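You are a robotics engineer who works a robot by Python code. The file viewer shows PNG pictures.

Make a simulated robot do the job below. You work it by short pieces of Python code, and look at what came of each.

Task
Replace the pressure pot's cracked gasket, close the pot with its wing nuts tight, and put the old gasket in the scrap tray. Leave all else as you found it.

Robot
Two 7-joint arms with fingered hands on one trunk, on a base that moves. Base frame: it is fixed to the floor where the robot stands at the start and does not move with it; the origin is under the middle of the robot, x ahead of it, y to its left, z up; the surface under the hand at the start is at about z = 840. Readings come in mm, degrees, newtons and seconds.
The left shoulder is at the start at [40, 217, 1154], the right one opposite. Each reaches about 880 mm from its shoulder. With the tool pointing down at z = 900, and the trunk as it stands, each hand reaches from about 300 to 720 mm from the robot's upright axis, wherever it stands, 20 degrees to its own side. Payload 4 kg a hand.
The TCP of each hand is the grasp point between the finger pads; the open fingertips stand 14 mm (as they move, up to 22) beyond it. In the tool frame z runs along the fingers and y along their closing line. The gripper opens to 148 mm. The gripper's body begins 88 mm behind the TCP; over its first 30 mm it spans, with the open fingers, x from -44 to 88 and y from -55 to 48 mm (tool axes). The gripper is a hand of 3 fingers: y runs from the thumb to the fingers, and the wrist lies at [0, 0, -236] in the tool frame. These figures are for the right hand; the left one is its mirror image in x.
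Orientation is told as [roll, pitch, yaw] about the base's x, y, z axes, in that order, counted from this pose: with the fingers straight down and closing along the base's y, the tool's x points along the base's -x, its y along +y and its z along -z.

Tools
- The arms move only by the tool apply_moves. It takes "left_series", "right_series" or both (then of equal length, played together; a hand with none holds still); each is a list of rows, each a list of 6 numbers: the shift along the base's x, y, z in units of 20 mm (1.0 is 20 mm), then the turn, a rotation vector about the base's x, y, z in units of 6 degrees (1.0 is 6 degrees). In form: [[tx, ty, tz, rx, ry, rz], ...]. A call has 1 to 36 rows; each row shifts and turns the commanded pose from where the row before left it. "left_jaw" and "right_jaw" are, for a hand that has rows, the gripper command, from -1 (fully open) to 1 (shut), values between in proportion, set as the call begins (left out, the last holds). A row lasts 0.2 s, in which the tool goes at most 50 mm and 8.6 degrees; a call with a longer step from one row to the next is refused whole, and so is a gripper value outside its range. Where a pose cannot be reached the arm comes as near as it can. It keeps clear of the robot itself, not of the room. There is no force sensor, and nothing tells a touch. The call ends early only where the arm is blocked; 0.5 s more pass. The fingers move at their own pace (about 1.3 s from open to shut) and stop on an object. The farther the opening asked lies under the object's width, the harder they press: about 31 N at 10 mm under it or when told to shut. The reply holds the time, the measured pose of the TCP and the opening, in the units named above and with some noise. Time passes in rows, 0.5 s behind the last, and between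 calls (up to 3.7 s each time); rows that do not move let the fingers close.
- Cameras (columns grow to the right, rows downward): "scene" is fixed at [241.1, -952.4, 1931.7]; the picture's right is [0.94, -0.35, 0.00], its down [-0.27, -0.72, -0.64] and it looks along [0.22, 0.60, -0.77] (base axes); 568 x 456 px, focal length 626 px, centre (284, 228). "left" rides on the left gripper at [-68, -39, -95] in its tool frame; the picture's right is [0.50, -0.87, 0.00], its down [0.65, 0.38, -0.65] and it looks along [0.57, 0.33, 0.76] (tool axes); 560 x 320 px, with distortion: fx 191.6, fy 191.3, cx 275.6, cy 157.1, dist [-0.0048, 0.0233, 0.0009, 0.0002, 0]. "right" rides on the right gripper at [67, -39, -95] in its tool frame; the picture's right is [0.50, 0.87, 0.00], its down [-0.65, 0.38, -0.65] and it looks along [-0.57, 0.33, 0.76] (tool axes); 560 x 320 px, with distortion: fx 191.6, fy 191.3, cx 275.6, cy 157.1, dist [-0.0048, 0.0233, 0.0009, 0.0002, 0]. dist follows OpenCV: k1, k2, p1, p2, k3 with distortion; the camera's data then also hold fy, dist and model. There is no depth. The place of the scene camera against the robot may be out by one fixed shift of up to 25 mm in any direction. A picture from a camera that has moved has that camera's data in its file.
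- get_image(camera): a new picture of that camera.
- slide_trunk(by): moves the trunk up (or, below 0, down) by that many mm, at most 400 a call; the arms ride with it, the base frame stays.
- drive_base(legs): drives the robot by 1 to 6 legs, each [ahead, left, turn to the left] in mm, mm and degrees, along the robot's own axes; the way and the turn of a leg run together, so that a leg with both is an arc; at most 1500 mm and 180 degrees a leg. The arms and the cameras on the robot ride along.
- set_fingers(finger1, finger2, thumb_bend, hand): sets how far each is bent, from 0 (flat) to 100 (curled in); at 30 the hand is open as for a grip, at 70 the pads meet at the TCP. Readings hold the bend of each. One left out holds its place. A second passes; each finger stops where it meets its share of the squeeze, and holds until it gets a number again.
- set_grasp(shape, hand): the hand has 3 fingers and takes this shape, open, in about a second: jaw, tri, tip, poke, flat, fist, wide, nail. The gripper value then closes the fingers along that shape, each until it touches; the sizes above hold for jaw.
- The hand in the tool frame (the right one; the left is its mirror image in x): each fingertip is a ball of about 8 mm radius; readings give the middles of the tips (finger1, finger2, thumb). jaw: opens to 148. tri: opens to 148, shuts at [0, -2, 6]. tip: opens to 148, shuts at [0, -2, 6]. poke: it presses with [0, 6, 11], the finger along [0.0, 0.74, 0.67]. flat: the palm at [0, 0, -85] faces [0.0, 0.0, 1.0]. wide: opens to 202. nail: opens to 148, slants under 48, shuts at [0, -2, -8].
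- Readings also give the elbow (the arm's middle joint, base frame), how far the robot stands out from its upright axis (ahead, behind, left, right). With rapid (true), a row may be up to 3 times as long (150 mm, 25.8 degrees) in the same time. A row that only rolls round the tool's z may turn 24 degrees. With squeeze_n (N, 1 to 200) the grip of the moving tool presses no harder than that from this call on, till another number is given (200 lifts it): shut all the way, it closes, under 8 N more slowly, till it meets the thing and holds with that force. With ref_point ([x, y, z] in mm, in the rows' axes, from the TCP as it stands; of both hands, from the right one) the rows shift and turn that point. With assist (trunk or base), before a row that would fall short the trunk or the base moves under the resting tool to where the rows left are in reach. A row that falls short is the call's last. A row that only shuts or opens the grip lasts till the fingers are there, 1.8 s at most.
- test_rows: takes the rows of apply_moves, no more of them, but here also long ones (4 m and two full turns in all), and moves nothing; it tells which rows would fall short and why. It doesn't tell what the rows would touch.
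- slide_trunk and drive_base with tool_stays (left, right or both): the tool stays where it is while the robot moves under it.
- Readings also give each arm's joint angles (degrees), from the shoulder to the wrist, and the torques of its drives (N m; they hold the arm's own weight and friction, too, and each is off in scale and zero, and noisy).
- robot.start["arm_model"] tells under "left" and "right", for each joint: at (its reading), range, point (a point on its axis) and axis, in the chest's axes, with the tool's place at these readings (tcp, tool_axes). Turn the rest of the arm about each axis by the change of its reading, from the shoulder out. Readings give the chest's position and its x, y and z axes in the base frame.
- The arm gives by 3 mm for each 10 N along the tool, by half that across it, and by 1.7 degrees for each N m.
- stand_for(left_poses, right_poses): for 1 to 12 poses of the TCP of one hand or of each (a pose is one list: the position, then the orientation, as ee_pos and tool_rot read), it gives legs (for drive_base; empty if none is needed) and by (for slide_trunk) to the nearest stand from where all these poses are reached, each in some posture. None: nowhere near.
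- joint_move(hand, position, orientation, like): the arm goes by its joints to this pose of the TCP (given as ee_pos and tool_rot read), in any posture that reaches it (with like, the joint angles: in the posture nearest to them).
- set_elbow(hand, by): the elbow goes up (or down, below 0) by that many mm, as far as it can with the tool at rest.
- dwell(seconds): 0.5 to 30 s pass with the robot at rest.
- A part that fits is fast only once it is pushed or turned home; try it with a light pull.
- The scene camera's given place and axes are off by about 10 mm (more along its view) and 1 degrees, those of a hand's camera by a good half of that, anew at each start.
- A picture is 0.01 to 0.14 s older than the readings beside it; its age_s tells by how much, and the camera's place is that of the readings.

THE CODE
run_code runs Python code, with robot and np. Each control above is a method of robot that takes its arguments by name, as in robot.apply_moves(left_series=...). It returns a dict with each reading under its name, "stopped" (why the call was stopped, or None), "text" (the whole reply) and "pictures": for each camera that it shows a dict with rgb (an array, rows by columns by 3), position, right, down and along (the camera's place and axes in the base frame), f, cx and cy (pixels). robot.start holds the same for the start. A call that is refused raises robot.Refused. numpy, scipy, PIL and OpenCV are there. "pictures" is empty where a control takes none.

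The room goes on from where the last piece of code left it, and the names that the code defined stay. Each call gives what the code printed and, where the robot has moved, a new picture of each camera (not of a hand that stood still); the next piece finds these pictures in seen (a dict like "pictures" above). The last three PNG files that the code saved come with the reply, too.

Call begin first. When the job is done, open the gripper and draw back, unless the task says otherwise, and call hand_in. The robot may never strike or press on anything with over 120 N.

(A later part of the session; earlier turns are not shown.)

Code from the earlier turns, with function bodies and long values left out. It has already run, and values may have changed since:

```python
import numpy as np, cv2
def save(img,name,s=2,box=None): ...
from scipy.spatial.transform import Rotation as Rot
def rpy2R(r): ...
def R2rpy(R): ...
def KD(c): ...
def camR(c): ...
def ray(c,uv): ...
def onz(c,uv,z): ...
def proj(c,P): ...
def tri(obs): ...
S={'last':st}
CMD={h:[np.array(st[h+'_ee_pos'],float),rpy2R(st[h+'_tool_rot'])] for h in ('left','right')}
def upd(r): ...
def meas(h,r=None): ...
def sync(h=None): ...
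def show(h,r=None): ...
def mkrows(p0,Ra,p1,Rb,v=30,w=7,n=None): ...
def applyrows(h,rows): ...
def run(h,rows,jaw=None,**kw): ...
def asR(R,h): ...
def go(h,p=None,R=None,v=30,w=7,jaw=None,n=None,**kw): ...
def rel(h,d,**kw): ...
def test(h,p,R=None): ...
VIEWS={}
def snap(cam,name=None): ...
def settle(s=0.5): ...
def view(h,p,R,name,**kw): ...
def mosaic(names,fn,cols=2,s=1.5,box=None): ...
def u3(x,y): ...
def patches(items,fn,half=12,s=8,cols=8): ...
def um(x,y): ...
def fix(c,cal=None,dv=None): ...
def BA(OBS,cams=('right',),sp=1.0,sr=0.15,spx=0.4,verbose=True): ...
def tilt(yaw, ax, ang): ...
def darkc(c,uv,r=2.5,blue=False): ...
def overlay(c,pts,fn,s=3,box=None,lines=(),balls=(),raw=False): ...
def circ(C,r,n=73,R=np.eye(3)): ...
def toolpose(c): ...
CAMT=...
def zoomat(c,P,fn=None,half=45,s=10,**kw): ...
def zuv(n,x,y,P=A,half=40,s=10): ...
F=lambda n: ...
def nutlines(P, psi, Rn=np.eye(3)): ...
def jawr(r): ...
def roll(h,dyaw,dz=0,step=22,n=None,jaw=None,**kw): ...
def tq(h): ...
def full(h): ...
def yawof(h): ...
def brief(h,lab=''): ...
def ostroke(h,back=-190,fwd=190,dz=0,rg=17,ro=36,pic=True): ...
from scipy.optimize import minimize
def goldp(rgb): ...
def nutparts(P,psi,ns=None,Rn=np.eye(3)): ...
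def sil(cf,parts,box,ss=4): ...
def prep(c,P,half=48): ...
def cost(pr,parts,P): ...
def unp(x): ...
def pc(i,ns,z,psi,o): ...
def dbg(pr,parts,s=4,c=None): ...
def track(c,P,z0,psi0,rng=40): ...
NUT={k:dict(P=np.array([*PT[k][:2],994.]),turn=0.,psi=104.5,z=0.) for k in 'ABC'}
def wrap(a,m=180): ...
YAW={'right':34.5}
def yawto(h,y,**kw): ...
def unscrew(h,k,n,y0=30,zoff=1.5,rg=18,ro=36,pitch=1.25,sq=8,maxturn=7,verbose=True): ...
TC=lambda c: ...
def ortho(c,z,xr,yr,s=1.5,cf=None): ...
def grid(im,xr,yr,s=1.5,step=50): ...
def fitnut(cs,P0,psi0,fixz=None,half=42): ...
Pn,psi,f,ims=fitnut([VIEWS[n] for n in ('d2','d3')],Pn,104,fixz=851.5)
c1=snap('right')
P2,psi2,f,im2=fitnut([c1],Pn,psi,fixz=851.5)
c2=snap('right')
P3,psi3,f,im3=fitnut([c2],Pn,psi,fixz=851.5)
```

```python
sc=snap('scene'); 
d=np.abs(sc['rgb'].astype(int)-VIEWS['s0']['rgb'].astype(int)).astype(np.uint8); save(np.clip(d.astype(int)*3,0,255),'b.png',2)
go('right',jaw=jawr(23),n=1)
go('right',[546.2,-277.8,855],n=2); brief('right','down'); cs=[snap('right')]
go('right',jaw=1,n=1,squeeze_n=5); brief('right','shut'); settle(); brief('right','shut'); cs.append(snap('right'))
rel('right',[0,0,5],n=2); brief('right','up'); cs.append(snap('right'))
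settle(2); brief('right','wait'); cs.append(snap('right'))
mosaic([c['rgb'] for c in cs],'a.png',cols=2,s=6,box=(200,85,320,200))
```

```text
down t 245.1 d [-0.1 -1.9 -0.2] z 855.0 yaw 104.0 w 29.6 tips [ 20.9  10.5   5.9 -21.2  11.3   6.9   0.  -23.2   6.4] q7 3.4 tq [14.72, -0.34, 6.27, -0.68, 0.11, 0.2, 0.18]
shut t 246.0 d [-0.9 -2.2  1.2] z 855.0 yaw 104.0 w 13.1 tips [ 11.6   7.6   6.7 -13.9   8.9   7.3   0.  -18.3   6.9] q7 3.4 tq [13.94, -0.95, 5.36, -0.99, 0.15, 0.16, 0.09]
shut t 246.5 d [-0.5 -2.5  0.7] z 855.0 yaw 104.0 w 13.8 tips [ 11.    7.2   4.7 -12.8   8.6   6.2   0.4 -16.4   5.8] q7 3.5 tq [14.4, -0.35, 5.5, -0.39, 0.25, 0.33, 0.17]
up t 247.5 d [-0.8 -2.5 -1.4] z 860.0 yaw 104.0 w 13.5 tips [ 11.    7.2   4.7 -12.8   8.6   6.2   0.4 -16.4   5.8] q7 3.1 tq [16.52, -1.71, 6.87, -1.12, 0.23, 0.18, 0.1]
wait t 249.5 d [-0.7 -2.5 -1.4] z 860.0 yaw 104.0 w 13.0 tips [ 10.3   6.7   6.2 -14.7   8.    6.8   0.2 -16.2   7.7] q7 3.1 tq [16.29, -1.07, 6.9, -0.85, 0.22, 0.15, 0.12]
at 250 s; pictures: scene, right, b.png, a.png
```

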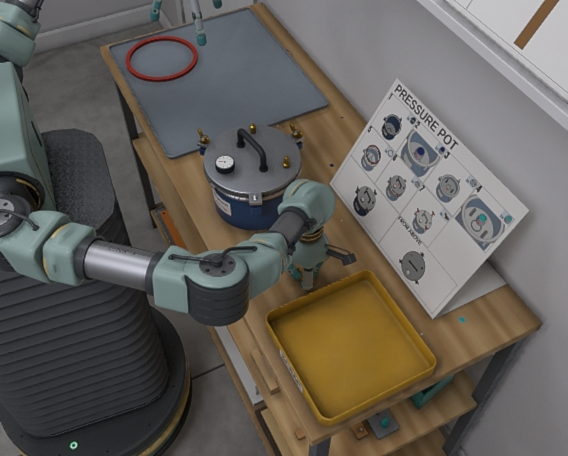

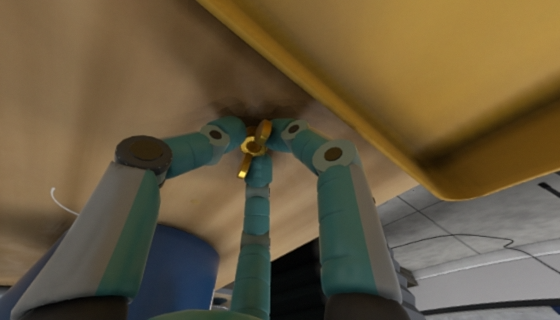

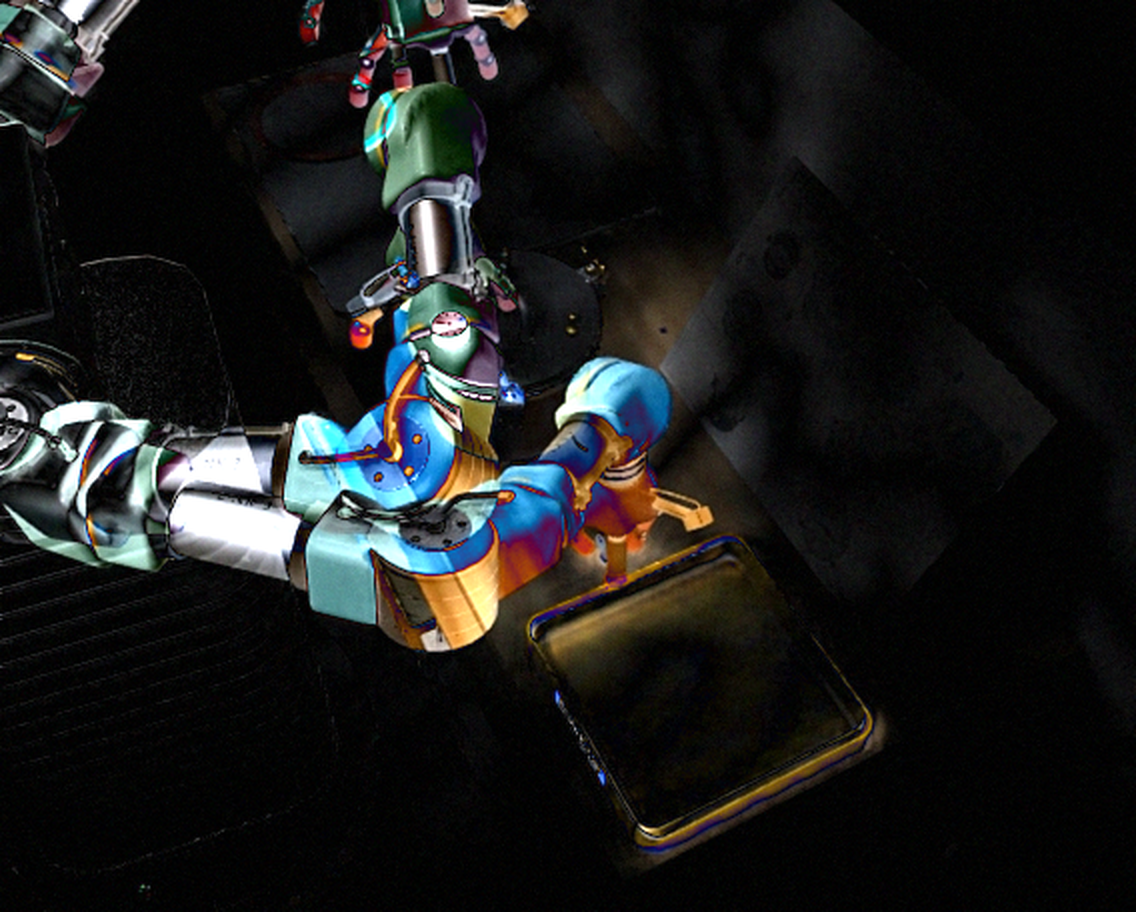

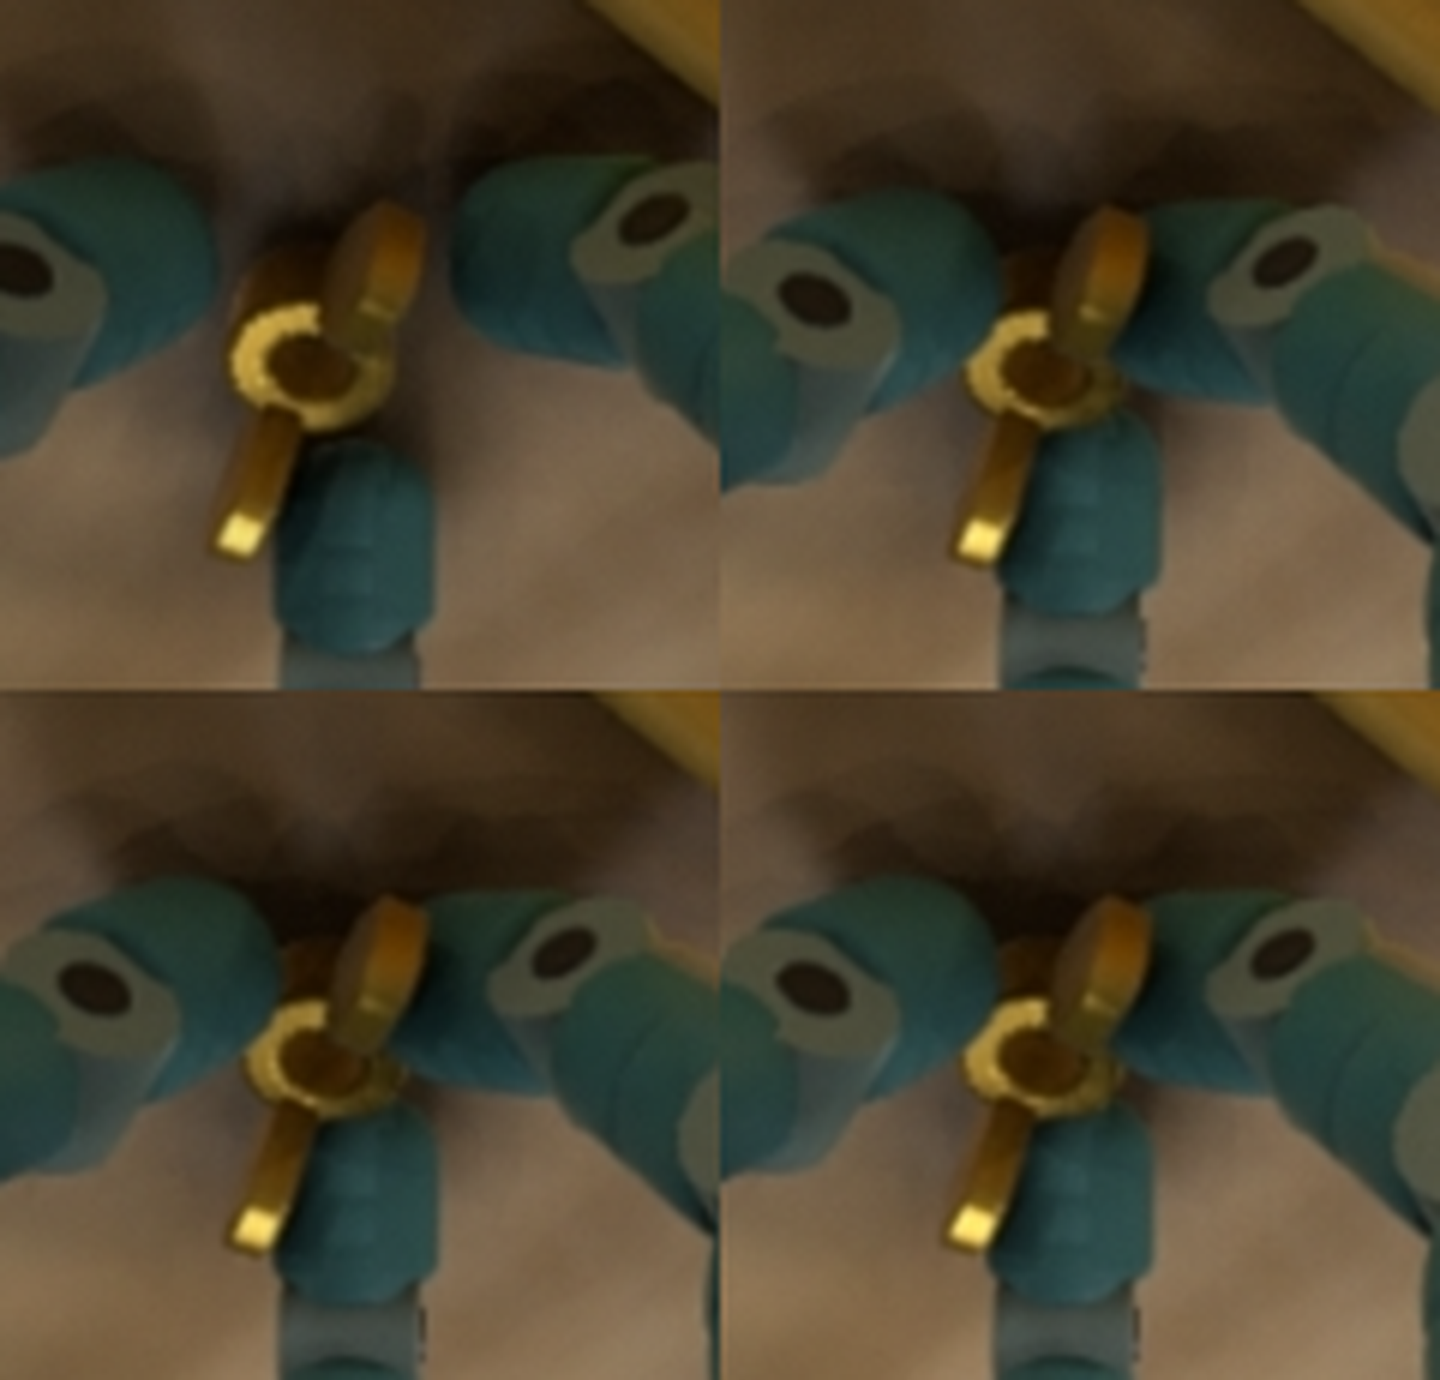

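```python
cs=[]
go('right',[550,-250,862],v=10); brief('right'); cs.append(snap('right'))
yawto('right',60,step=15); brief('right'); cs.append(snap('right'))
go('right',[635,-240,862],v=25); brief('right'); cs.append(snap('right'))
for d in ([0,0,8],[0,0,-8],[0,0,8],[0,0,-8]): rel('right',d,n=1)
settle(5); brief('right'); cs.append(snap('right'))
mosaic([c['rgb'] for c in cs],'a.png',cols=2,s=6,box=(200,85,320,200))
```

```text
t 250.6 d [ 0.7 -3.   0.2] z 862.0 yaw 104.0 w 13.1 tips [ 10.3   6.7   6.2 -14.7   8.    6.8   0.2 -16.2   7.7] q7 5.8 tq [16.22, -1.42, 7.16, -1.19, 0.24, 0.18, 0.15]
 t 251.8 d [-2.1 -2.  -0.2] z 862.0 yaw 60.0 w 13.1 tips [ 10.3   6.7   6.2 -14.7   8.    6.8   0.2 -16.2   7.7] q7 48.3 tq [16.09, -0.28, 7.25, -0.81, 0.2, 0.24, 0.17]
 t 253.3 d [ 0.7 -1.7 -0.5] z 862.0 yaw 60.0 w 12.4 tips [ 11.9   6.2   6.  -12.6   8.2   6.6   0.2 -16.2   7.7] q7 31.8 tq [18.94, -0.69, 5.91, -0.81, 0.12, 0.07, 0.16]
 t 261.3 d [ 0.1 -1.7 -0.4] z 862.0 yaw 60.0 w 12.4 tips [ 11.5   7.7   6.  -12.6   8.2   6.6   0.2 -16.2   7.7] q7 31.8 tq [19.1, -0.49, 5.78, -1.2, 0.2, 0.16, 0.1]
at 261 s; pictures: scene, right, a.png
```

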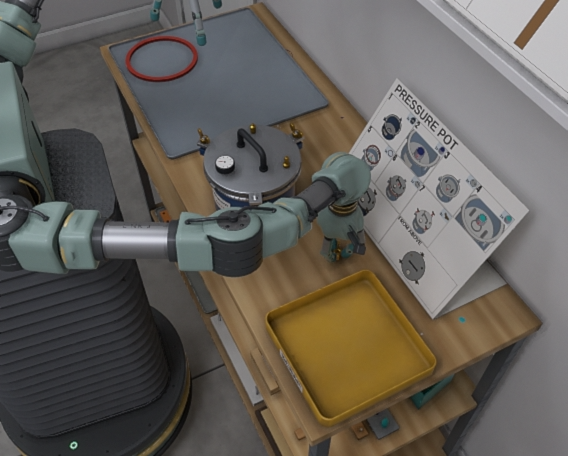

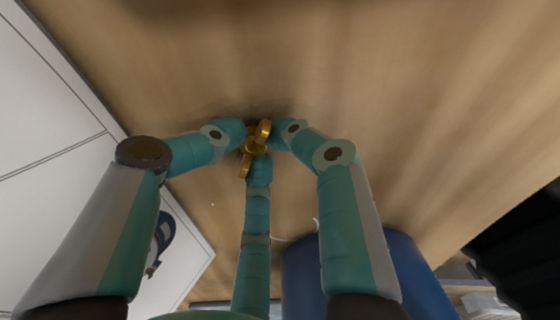

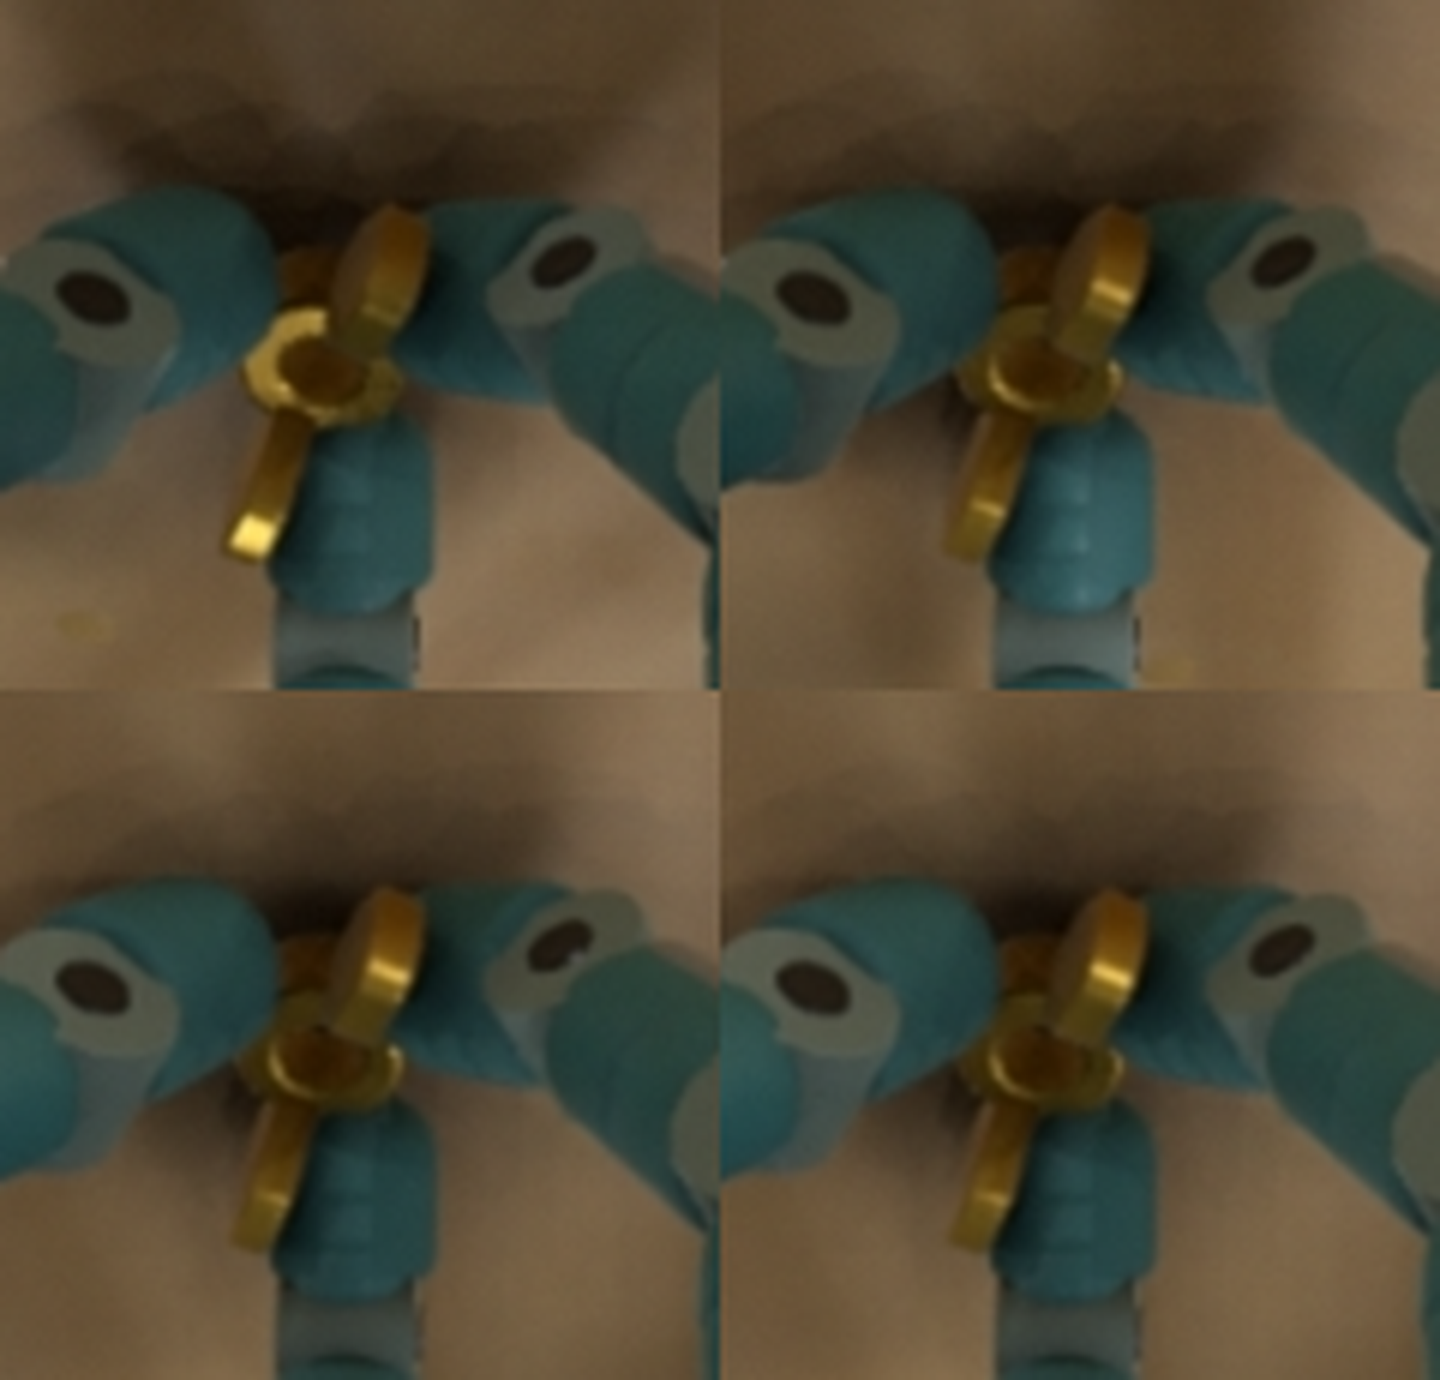

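```python
go('right',[635,-240,855.5],v=3); brief('right')
go('right',jaw=jawr(27),n=1); brief('right')
rel('right',[0,0,35],v=10); settle(); c1=snap('right')
Pa,psia,f,ims=fitnut([c1],np.array([635,-241,851.5]),60,fixz=851.5); print(Pa,psia,f)
REST={'A':(Pa,psia)}
go('right',[620,-235,1075],v=35)
B=NUT['B']['P']
print(test('right',[B[0],B[1],1075]))
go('right',[B[0],B[1],1075],jaw=jawr(36)); yawto('right',104.5); settle(); full('right'); c2=snap('right','b1')
print(test('right',[B[0],B[1],999]))
x,f,im=track(c2,B,0,104.5); print(x,f)
mosaic(ims+[im],'a.png',s=1)
```

```text
t 262.1 d [ 0.8 -1.6  0. ] z 855.5 yaw 60.0 w 12.4 tips [ 11.5   7.7   6.  -12.6   8.2   6.6   0.2 -16.2   7.7] q7 31.9 tq [17.78, -0.43, 5.58, -1.15, 0.15, -0.01, 0.17]
 t 263.8 d [-0.3 -2.2 -1.6] z 855.5 yaw 60.0 w 36.8 tips [ 16.2   8.8   4.3 -18.2  10.8   4.7  -0.7 -24.3   5.6] q7 32.1 tq [18.59, -0.32, 5.72, -0.72, 0.19, 0.13, 0.16]
[ 636.9 -243.7  851.5] 63.4448095796831 122.44876323025832
right hand would fall short: row 6 (row 6: the arm is stretched; short by 10.0 mm and 0.0 degrees; the last pose is in reach with the trunk moved by 50.0 mm; with assist the robot looks for a place from which the rows are in reach)
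right fingertips at the last pose, as now bent (base frame): [[610.0, -10.0, 1069.0], [633.0, 32.0, 1069.0], [657.0, -10.0, 1069.0]]
right t 272.3 pos [633.6, -1.0, 1078.0] d [-0.2 -5.9  3. ] rot [0.1, -0.1, 104.9] cmdyaw 104.5 w 56.2 tips [[31.1, 17.8, 6.0], [-31.1, 18.0, 6.2], [0.0, -35.8, 6.2]] q7 -30.6 tq [18.85, 1.93, 1.91, -2.56, 0.22, 0.13, 0.14]
every row is in reach
right fingertips at the last pose, as now bent (base frame): [[621.0, -39.0, 994.0], [605.0, 21.0, 994.0], [665.0, 5.0, 994.0]]
[  3.4 103.9   0.2] 41.38995506606528
at 272 s; pictures: scene, right, a.png
```

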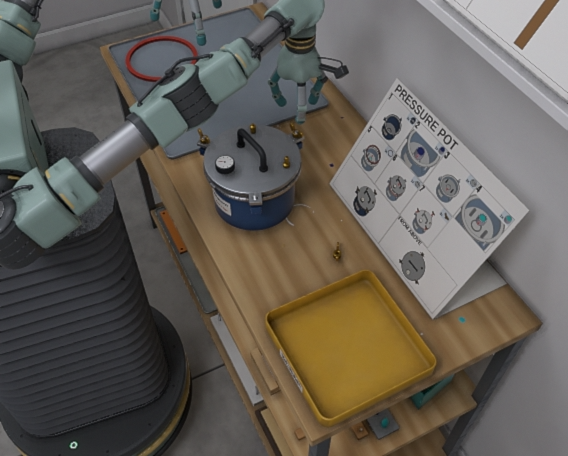

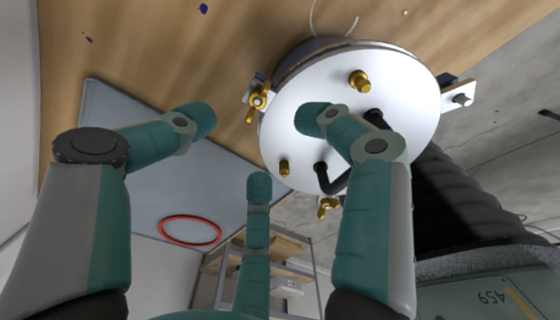

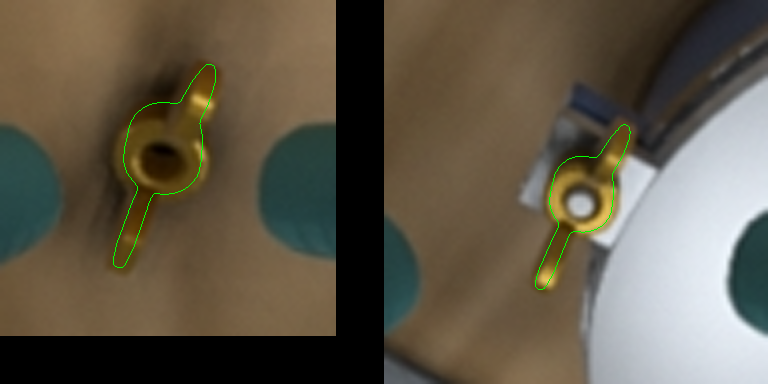

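```python
go('right',[600,-20,1075]); full('right')
sc=snap('scene')
for uv in [(191,385),(188,350),(172,318),(180,420),(160,445),(5,430)]:
    print(uv,[ (np.round(onz(sc,uv,z)[:2]).tolist(),round(np.linalg.norm(onz(sc,uv,z)[:2]))) for z in (50,150,250)])
im=overlay(sc,[],'a.png',2.5,(0,100,400,456),lines=[circ([0,0,z],276) for z in (30,200)],raw=True)
print(robot.stand_for(right_poses=[[634,5,1060,0,0,104],[435,60,1060,0,0,104],[487,-140,1060,0,0,104]]))
```

```text
right t 274.2 pos [596.2, -29.8, 1077.6] d [-3.8 -9.8  2.6] rot [0.0, -0.1, 104.9] cmdyaw 104.5 w 56.2 tips [[31.1, 17.8, 6.0], [-31.1, 18.0, 6.2], [0.0, -35.8, 6.2]] q7 -5.9 tq [18.15, 0.2, 4.95, -2.62, 0.22, 0.15, 0.08]
(191, 385) [([272.0, 0.0], 272), ([270.0, -50.0], 275), ([269.0, -101.0], 287)]
(188, 350) [([295.0, 127.0], 321), ([292.0, 69.0], 300), ([289.0, 12.0], 289)]
(172, 318) [([274.0, 268.0], 383), ([272.0, 203.0], 340), ([271.0, 138.0], 304)]
(180, 420) [([210.0, -102.0], 233), ([211.0, -147.0], 257), ([213.0, -192.0], 287)]
(160, 445) [([133.0, -157.0], 206), ([139.0, -200.0], 243), ([145.0, -242.0], 282)]
(5, 430) [([-304.0, 54.0], 309), ([-275.0, 0.0], 275), ([-246.0, -53.0], 252)]
{'stopped': None, 'text': 'legs: [[75.0, 75.0, 0.0], [0.0, 0.0, 15.0]]\nby: 0.0', 'legs': [[75.0, 75.0, 0.0], [0.0, 0.0, 15.0]], 'by': 0.0, 'pictures': {}}
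at 274 s; pictures: scene, right, a.png
```

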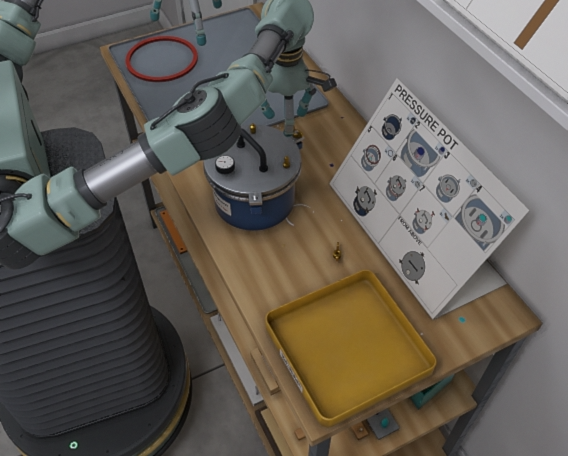

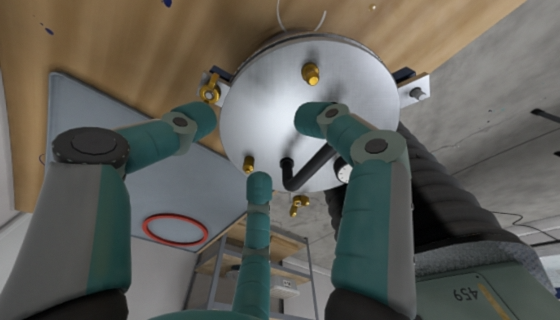

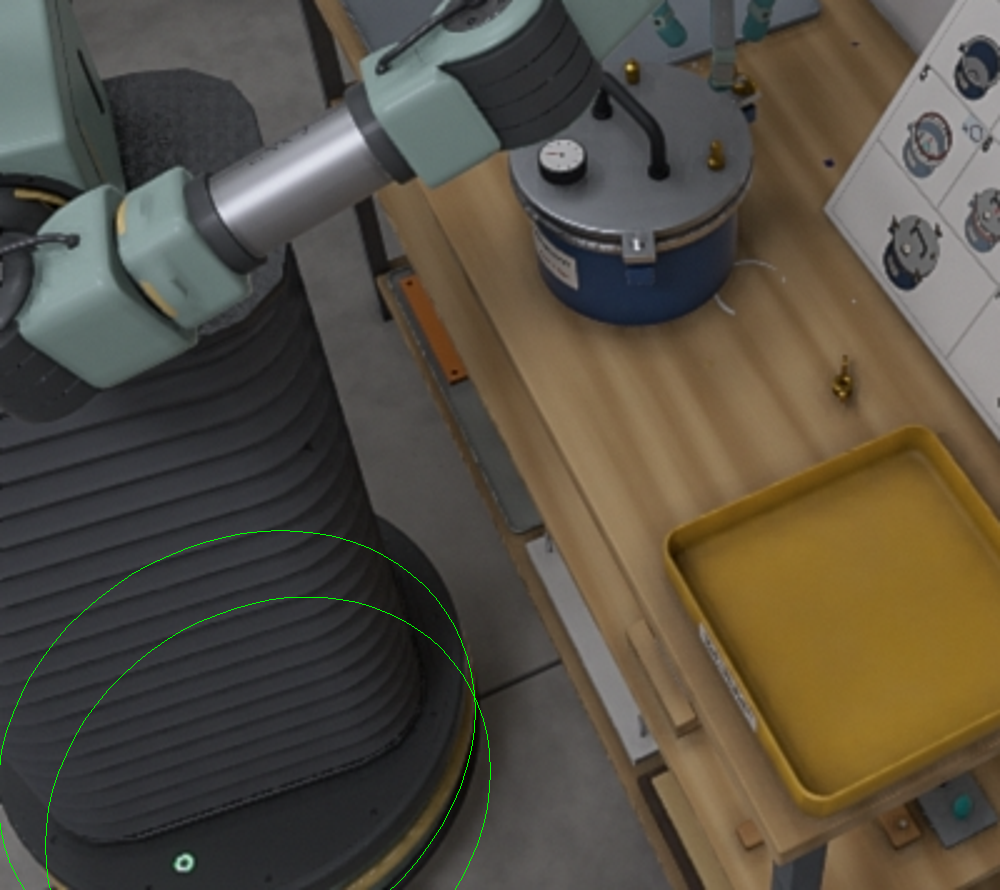

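```python
sync('right'); go('right',[540,-60,1120])
r=upd(robot.drive_base(legs=[[0,0,20]],tool_stays='right')); settle(); print(S['last']['text'][:1500])
sync(); YAW['right']=yawof('right')
```

```text
t: 279.6
left_ee_pos: [360.9, 407.7, 1159.4]
left_tool_rot: [-0.1, 0.1, 20.0]
left_grip_width: 147.9
left_shape: jaw
left_bend: [30.0, 30.0, 30.0]
left_fingertips: [[-71.8, 40.9, 5.4], [71.0, 41.0, 6.3], [0.0, -82.0, 5.3]]
left_joint angles: [127.9, 42.4, -103.9, 90.6, -107.7, 127.4, -87.6]
left_joint torques: [13.63, -2.75, 4.64, -1.29, -0.07, 0.03, -0.17]
left_elbow: [106.8, 508.7, 1328.1]
right_ee_pos: [539.9, -63.0, 1118.2]
right_tool_rot: [0.0, -0.4, 104.9]
right_grip_width: 56.2
right_shape: jaw
right_bend: [55.0, 55.0, 55.0]
right_fingertips: [[31.1, 17.8, 6.0], [-31.1, 18.0, 6.2], [0.0, -35.8, 6.2]]
right_joint angles: [122.0, 42.4, -101.4, 94.7, -107.6, 121.4, 15.0]
right_joint torques: [13.94, -4.27, 6.42, -2.41, 0.21, 0.14, 0.11]
right_elbow: [421.6, -317.2, 1301.7]
trunk travel left (down, up): [-326.0, 180.0]
robot x, y, heading: [-5.9, -1.3, 19.8]
stands out: [574.0, 276.0, 516.0, 515.0]
chest position: [3.9, 2.4, 1155.1]
chest axes: [[0.9403, 0.3404, -0.0044], [-0.3404, 0.9403, 0.0], [0.0041, 0.0015, 1.0]]
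at 280 s; pictures: scene, right, left
```

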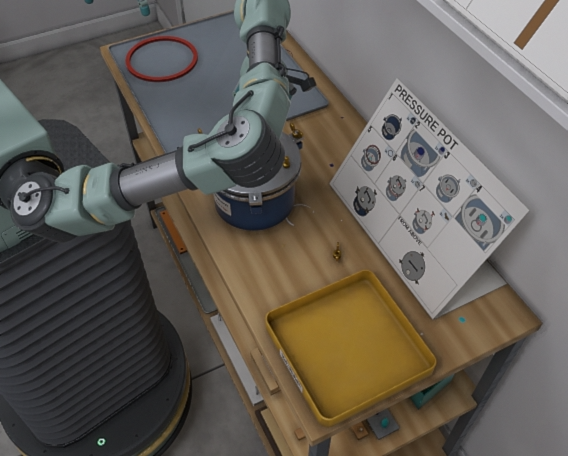

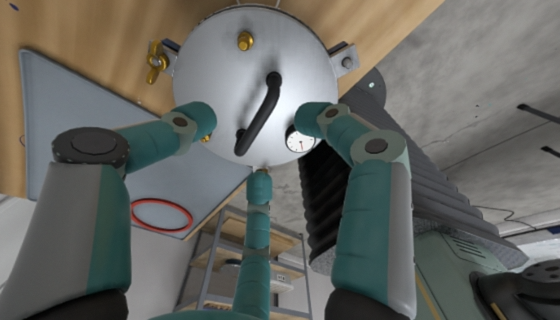

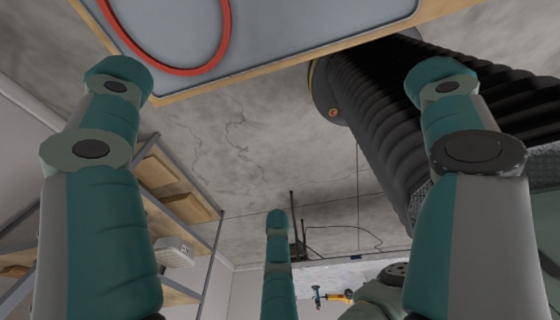

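```python
def resync(h,n=6,amp=6):
    dp=[];dr=[]
    for i in range(n):
        rel(h,[0,0,amp*(1 if i%2==0 else -1)],n=1); settle(); p,R=meas(h); dp.append(p-CMD[h][0]); dr.append(Rot.from_matrix(R@CMD[h][1].T).as_rotvec(degrees=True))
        if h in CAMT:
            p,R=toolpose(snap(h)); dp.append(p-CMD[h][0]); dr.append(Rot.from_matrix(R@CMD[h][1].T).as_rotvec(degrees=True))
    m=np.mean(dp,0); mr=np.mean(dr,0); print('resync',h,m,'sd',np.std(dp,0),np.round(mr,2).tolist())
    CMD[h]=[CMD[h][0]+m,Rot.from_rotvec(mr,degrees=True).as_matrix()@CMD[h][1]]
resync('right')
go('right',[B[0],B[1],1060],[0,0,104.5]); YAW['right']=104.5; settle(); c1=snap('right','b2'); brief('right')
go('right',[B[0],B[1],1030],[0,0,104.5]); settle(); c2=snap('right','b3'); brief('right')
yawto('right',30); settle(); c3=snap('right','b4'); brief('right')
yawto('right',190); settle(); c4=snap('right','b5'); brief('right')
P,psi,f,ims=fitnut([c1,c2,c3,c4],B,104.5); print(B,P,psi,f)
mosaic(ims,'a.png',cols=4,s=1)
```

```text
resync right [-0.8  2.1 -0.1] sd [0.8 0.6 0.6] [-0.0, -0.05, -0.01]
 t 289.6 d [ 1.3  0.3 -0.3] z 1060.0 yaw 104.5 w 56.2 tips [ 31.1  17.8   6.  -31.1  18.    6.2   0.  -35.8   6.2] q7 5.6 tq [17.98, -1.53, 6.08, -1.75, 0.2, 0.13, 0.17]
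 t 291.0 d [ 1.   1.2 -1.6] z 1030.0 yaw 104.5 w 56.2 tips [ 31.1  17.8   6.  -31.1  18.    6.2   0.  -35.8   6.2] q7 9.2 tq [17.69, -2.33, 6.24, -1.73, 0.22, 0.16, 0.12]
 t 292.9 d [1.  1.6 0. ] z 1030.0 yaw 30.0 w 56.2 tips [ 31.1  17.8   6.  -31.1  18.    6.2   0.  -35.8   6.2] q7 81.3 tq [18.05, -2.02, 6.17, -1.27, 0.23, 0.17, 0.09]
 t 295.6 d [-0.1  0.7  1.3] z 1030.0 yaw -170.0 w 56.2 tips [ 31.1  17.8   6.  -31.1  18.    6.2   0.  -35.8   6.2] q7 -75.8 tq [17.26, -2.61, 6.05, -2.48, 0.24, 0.15, 0.16]
[633.8   4.9 994. ] [633.1   6.2 993.3] 104.24240586277597 319.7984111750919
at 296 s; pictures: scene, right, a.png
```

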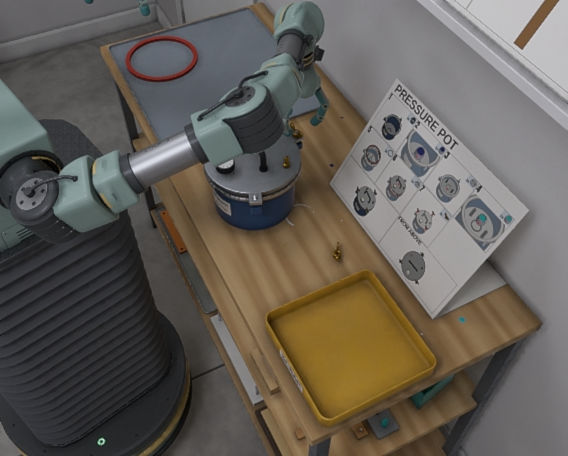

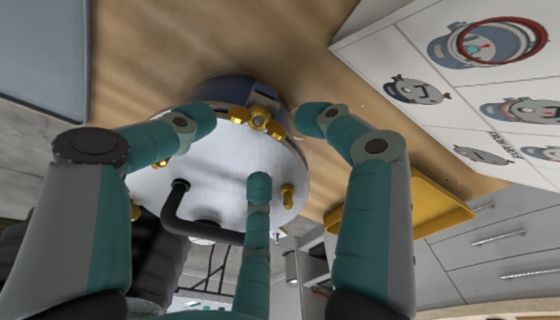

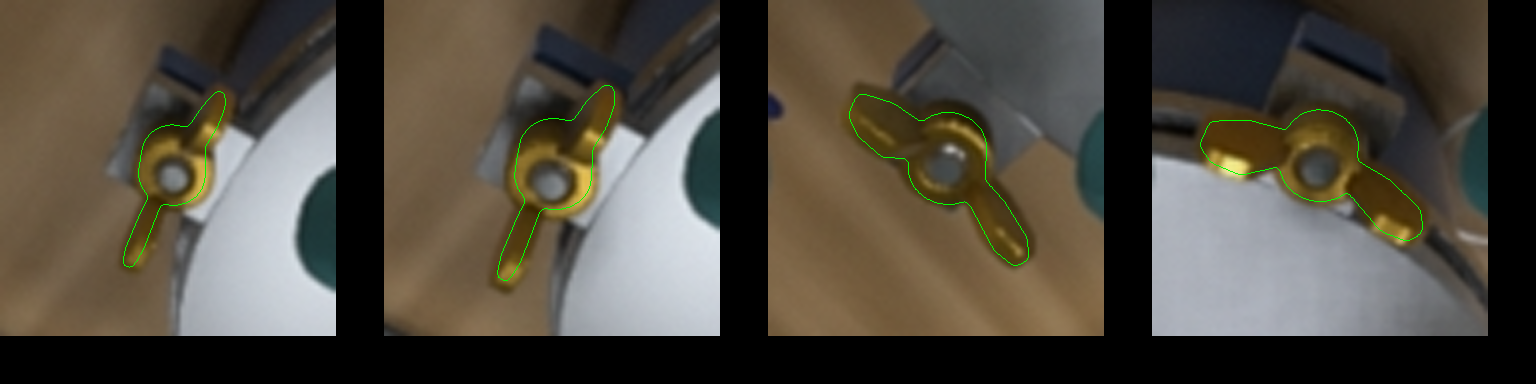

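```python
NUT['B']['P']=np.array([633.0,5.5,994.]); 
def first(h,k,y0=30):
    N=NUT[k]; yawto(h,N['psi'])
    go(h,[*N['P'][:2],1010],v=10,jaw=jawr(36)); go(h,[*N['P'][:2],999],v=5); brief(h,'down')
    go(h,jaw=jawr(17),n=1,squeeze_n=15); go(h,n=1); brief(h,'grip')
    for y in (115,125,135):
        r=yawto(h,y,step=5); brief(h,'turn')
        if r['stopped']: return
    yawto(h,y0+185,step=16); brief(h,'end ')
    go(h,jaw=jawr(36),n=1); yawto(h,y0+5)
    c=snap(h); x,f,im=track(c,N['P'],0.4,y0+5); amt=y0+185-N['psi']
    N['turn']+=amt+wrap(x[1]-(N['psi']+amt)); N['psi']=x[1]; N['z']=x[0]
    print('   nut',k,'turns %.2f z %.1f psi %.0f lat %.1f cost %.0f'%(N['turn']/360,x[0],x[1],x[2],f)); save(im,'b.png',1)
first('right','B')
```

```text
down t 299.2 d [0.1 1.4 1. ] z 999.0 yaw 104.5 w 56.2 tips [ 31.1  17.8   6.  -31.1  18.    6.2   0.  -35.8   6.2] q7 11.7 tq [17.35, -1.65, 6.4, -1.73, 0.21, 0.14, 0.13]
grip t 301.1 d [-0.1  1.5  1.4] z 999.0 yaw 104.5 w 22.9 tips [ 11.8   7.9   3.1 -10.6   7.6   3.1   0.3 -14.9   3.8] q7 11.7 tq [17.48, -1.52, 6.19, -1.65, 0.12, -0.02, 0.16]
turn t 302.4 d [-0.1  0.4  2. ] z 999.0 yaw 115.0 w 21.7 tips [ 11.3   8.9   3.2 -12.5   6.    3.    0.3 -14.9   3.8] q7 2.0 tq [16.71, -1.54, 6.39, -1.38, 0.14, -0.26, 0.07]
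turn t 303.5 d [-0.8  0.1  1.2] z 999.0 yaw 125.0 w 20.0 tips [ 10.7  10.3   3.6 -12.1   7.9   4.3  -0.5 -16.1   4.2] q7 -7.9 tq [17.12, -1.74, 6.04, -1.55, -0.04, -0.51, -0.03]
turn t 304.4 d [-0.8  0.2  1.2] z 999.0 yaw 135.0 w 20.0 tips [  9.4  11.8   3.8 -11.2   7.8   3.3   0.1 -14.8   3.3] q7 -17.3 tq [17.25, -2.6, 6.18, -1.45, -0.04, -0.82, -0.12]
end  t 306.1 d [-0.6  0.9  1.6] z 999.0 yaw -145.0 w 19.8 tips [ 10.   10.4   4.3 -12.9   8.7   5.2  -0.3 -14.6   5.1] q7 -97.2 tq [15.65, -3.82, 5.8, -1.7, 0.42, -0.45, 0.05]
   nut B turns 0.25 z 0.4 psi 14 lat -0.8 cost 117
at 310 s; pictures: scene, right, b.png
```

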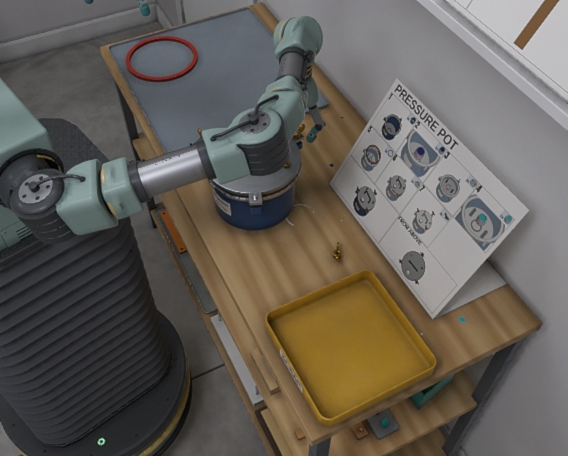

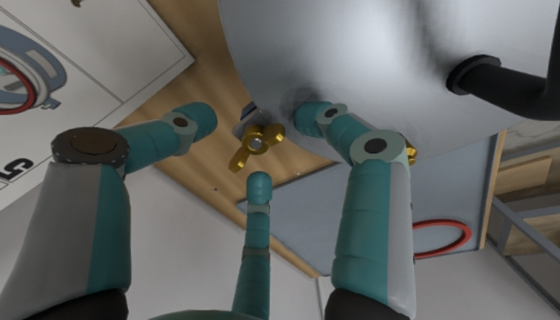

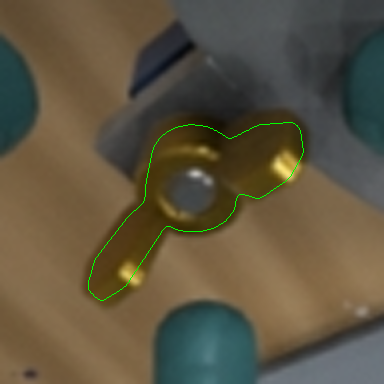

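```python
unscrew('right','B',6,rg=8,sq=5,zoff=2.5,maxturn=3.3,verbose=False)
```

```text
end  t 316.6 d [ 0.8 -1.   1.8] z 999.0 yaw -145.0 w 12.4 tips [ 12.2   9.    6.6 -12.2   8.3   7.8  -0.1 -15.9   5.9] q7 -96.4 tq [18.28, -3.59, 7.02, -1.83, 0.64, -0.16, 0.06]
   nut B turns 0.78 z 1.7 psi 26 lat 1.1 cost 129
end  t 327.1 d [-0.1 -0.2  0.7] z 999.0 yaw -145.0 w 15.4 tips [ 13.7   8.1   6.2 -11.6   7.7   5.5   0.3 -17.1   5.6] q7 -96.8 tq [17.61, -3.01, 6.59, -1.79, 0.54, -0.02, 0.05]
   nut B turns 1.30 z 1.1 psi 32 lat -0.3 cost 130
end  t 336.6 d [ 0.9 -1.   1.5] z 999.0 yaw -145.0 w 15.2 tips [ 14.1   8.    4.7 -12.2   6.6   6.2   0.1 -15.6   5.8] q7 -97.0 tq [18.55, -3.55, 6.97, -2.05, 0.48, -0.16, 0.06]
   nut B turns 1.80 z 2.9 psi 32 lat 0.3 cost 112
end  t 346.8 d [ 1.2 -0.3  1.7] z 999.0 yaw -145.0 w 16.6 tips [ 13.2   9.4   5.9 -12.1   7.6   5.5   0.  -16.1   5.7] q7 -96.9 tq [17.42, -3.16, 6.24, -2.12, 0.58, 0.2, 0.07]
   nut B turns 2.30 z 4.9 psi 31 lat -0.4 cost 118
end  t 357.0 d [ 0.6 -0.7 -0.2] z 999.4 yaw -145.0 w 15.4 tips [ 13.    8.    4.6 -12.6   6.3   5.5   0.2 -16.3   6.2] q7 -97.0 tq [17.6, -3.52, 7.03, -2.01, 0.53, 0.05, 0.12]
   nut B turns 2.80 z 3.8 psi 32 lat 0.8 cost 118
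end  t 367.0 d [ 0.7 -0.4 -0.5] z 1000.0 yaw -145.0 w 17.1 tips [ 14.2   7.6   6.1 -11.3   8.3   5.8   0.  -16.6   5.9] q7 -97.2 tq [18.78, -2.73, 7.04, -2.18, 0.47, -0.36, 0.09]
   nut B turns 3.30 z 3.6 psi 34 lat 0.2 cost 110
at 371 s; pictures: scene, a.png
```

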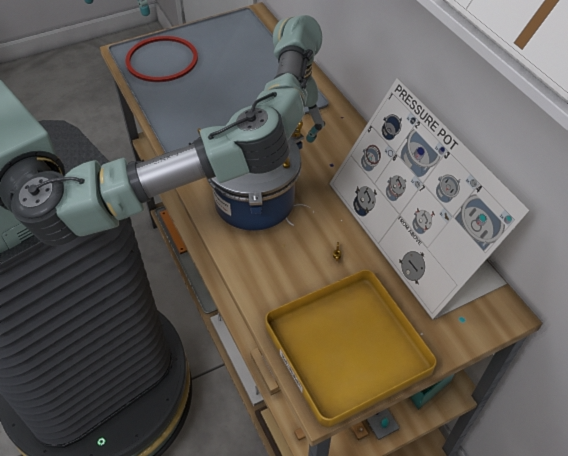

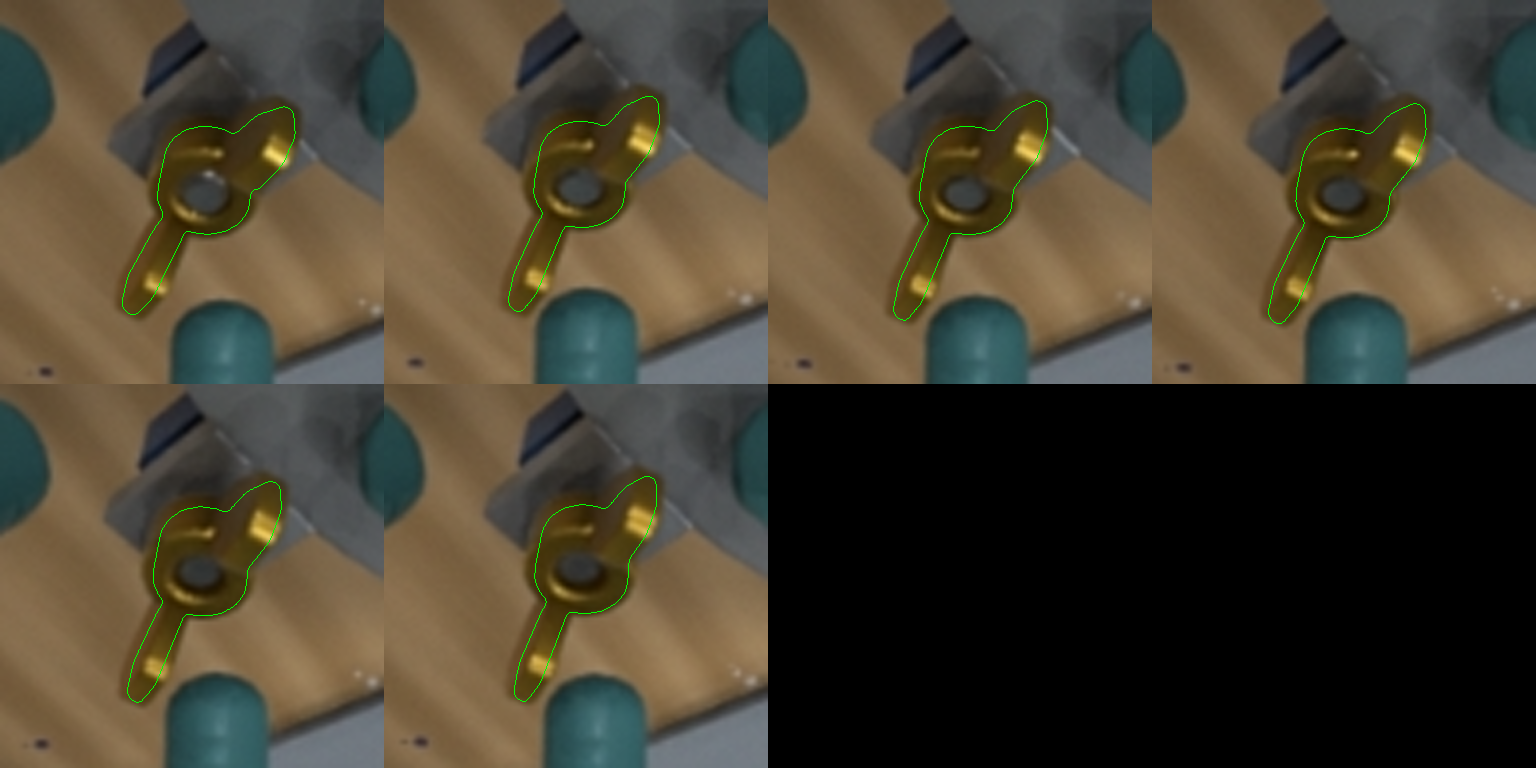

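```python
N=NUT['B']; yawto('right',N['psi'])
go('right',[*N['P'][:2],1001],n=1,jaw=jawr(23)); go('right',jaw=1,n=1,squeeze_n=5); settle(); brief('right','grip'); cs=[snap('right')]
for dz in (3,4,4):
    rel('right',[0,0,dz],n=2); brief('right','up'); cs.append(snap('right'))
mosaic([c['rgb'] for c in cs],'a.png',cols=2,s=6,box=(200,85,320,200))
```

```text
grip t 375.2 d [ 0.2 -0.6  0.9] z 1001.0 yaw 34.2 w 15.4 tips [ 12.8   8.1   5.6 -12.3   8.1   5.4   0.2 -16.7   6.3] q7 80.8 tq [17.8, -0.75, 5.93, -1.63, 0.06, 0.41, 0.12]
up t 376.0 d [-0.1  0.5 -1. ] z 1004.0 yaw 34.2 w 15.4 tips [ 13.    9.2   5.7 -12.3   8.1   5.4   0.2 -16.7   6.3] q7 80.7 tq [18.39, -0.79, 6.09, -1.67, 0.21, 0.43, 0.09]
up t 376.8 d [-0.2  0.7  0.2] z 1008.0 yaw 34.2 w 15.5 tips [ 13.    9.2   5.7 -12.3   8.1   5.4   0.2 -16.7   6.3] q7 80.3 tq [18.53, -0.54, 6.23, -1.33, 0.11, 0.37, 0.09]
up t 377.7 d [ 0.8 -0.8 -0.4] z 1012.0 yaw 34.2 w 15.9 tips [ 13.3   7.7   5.7 -12.3   8.1   5.4  -0.3 -16.5   6.1] q7 80.0 tq [18.38, -2.17, 6.21, -1.71, 0.27, 0.26, 0.09]
at 378 s; pictures: scene, right, a.png
```

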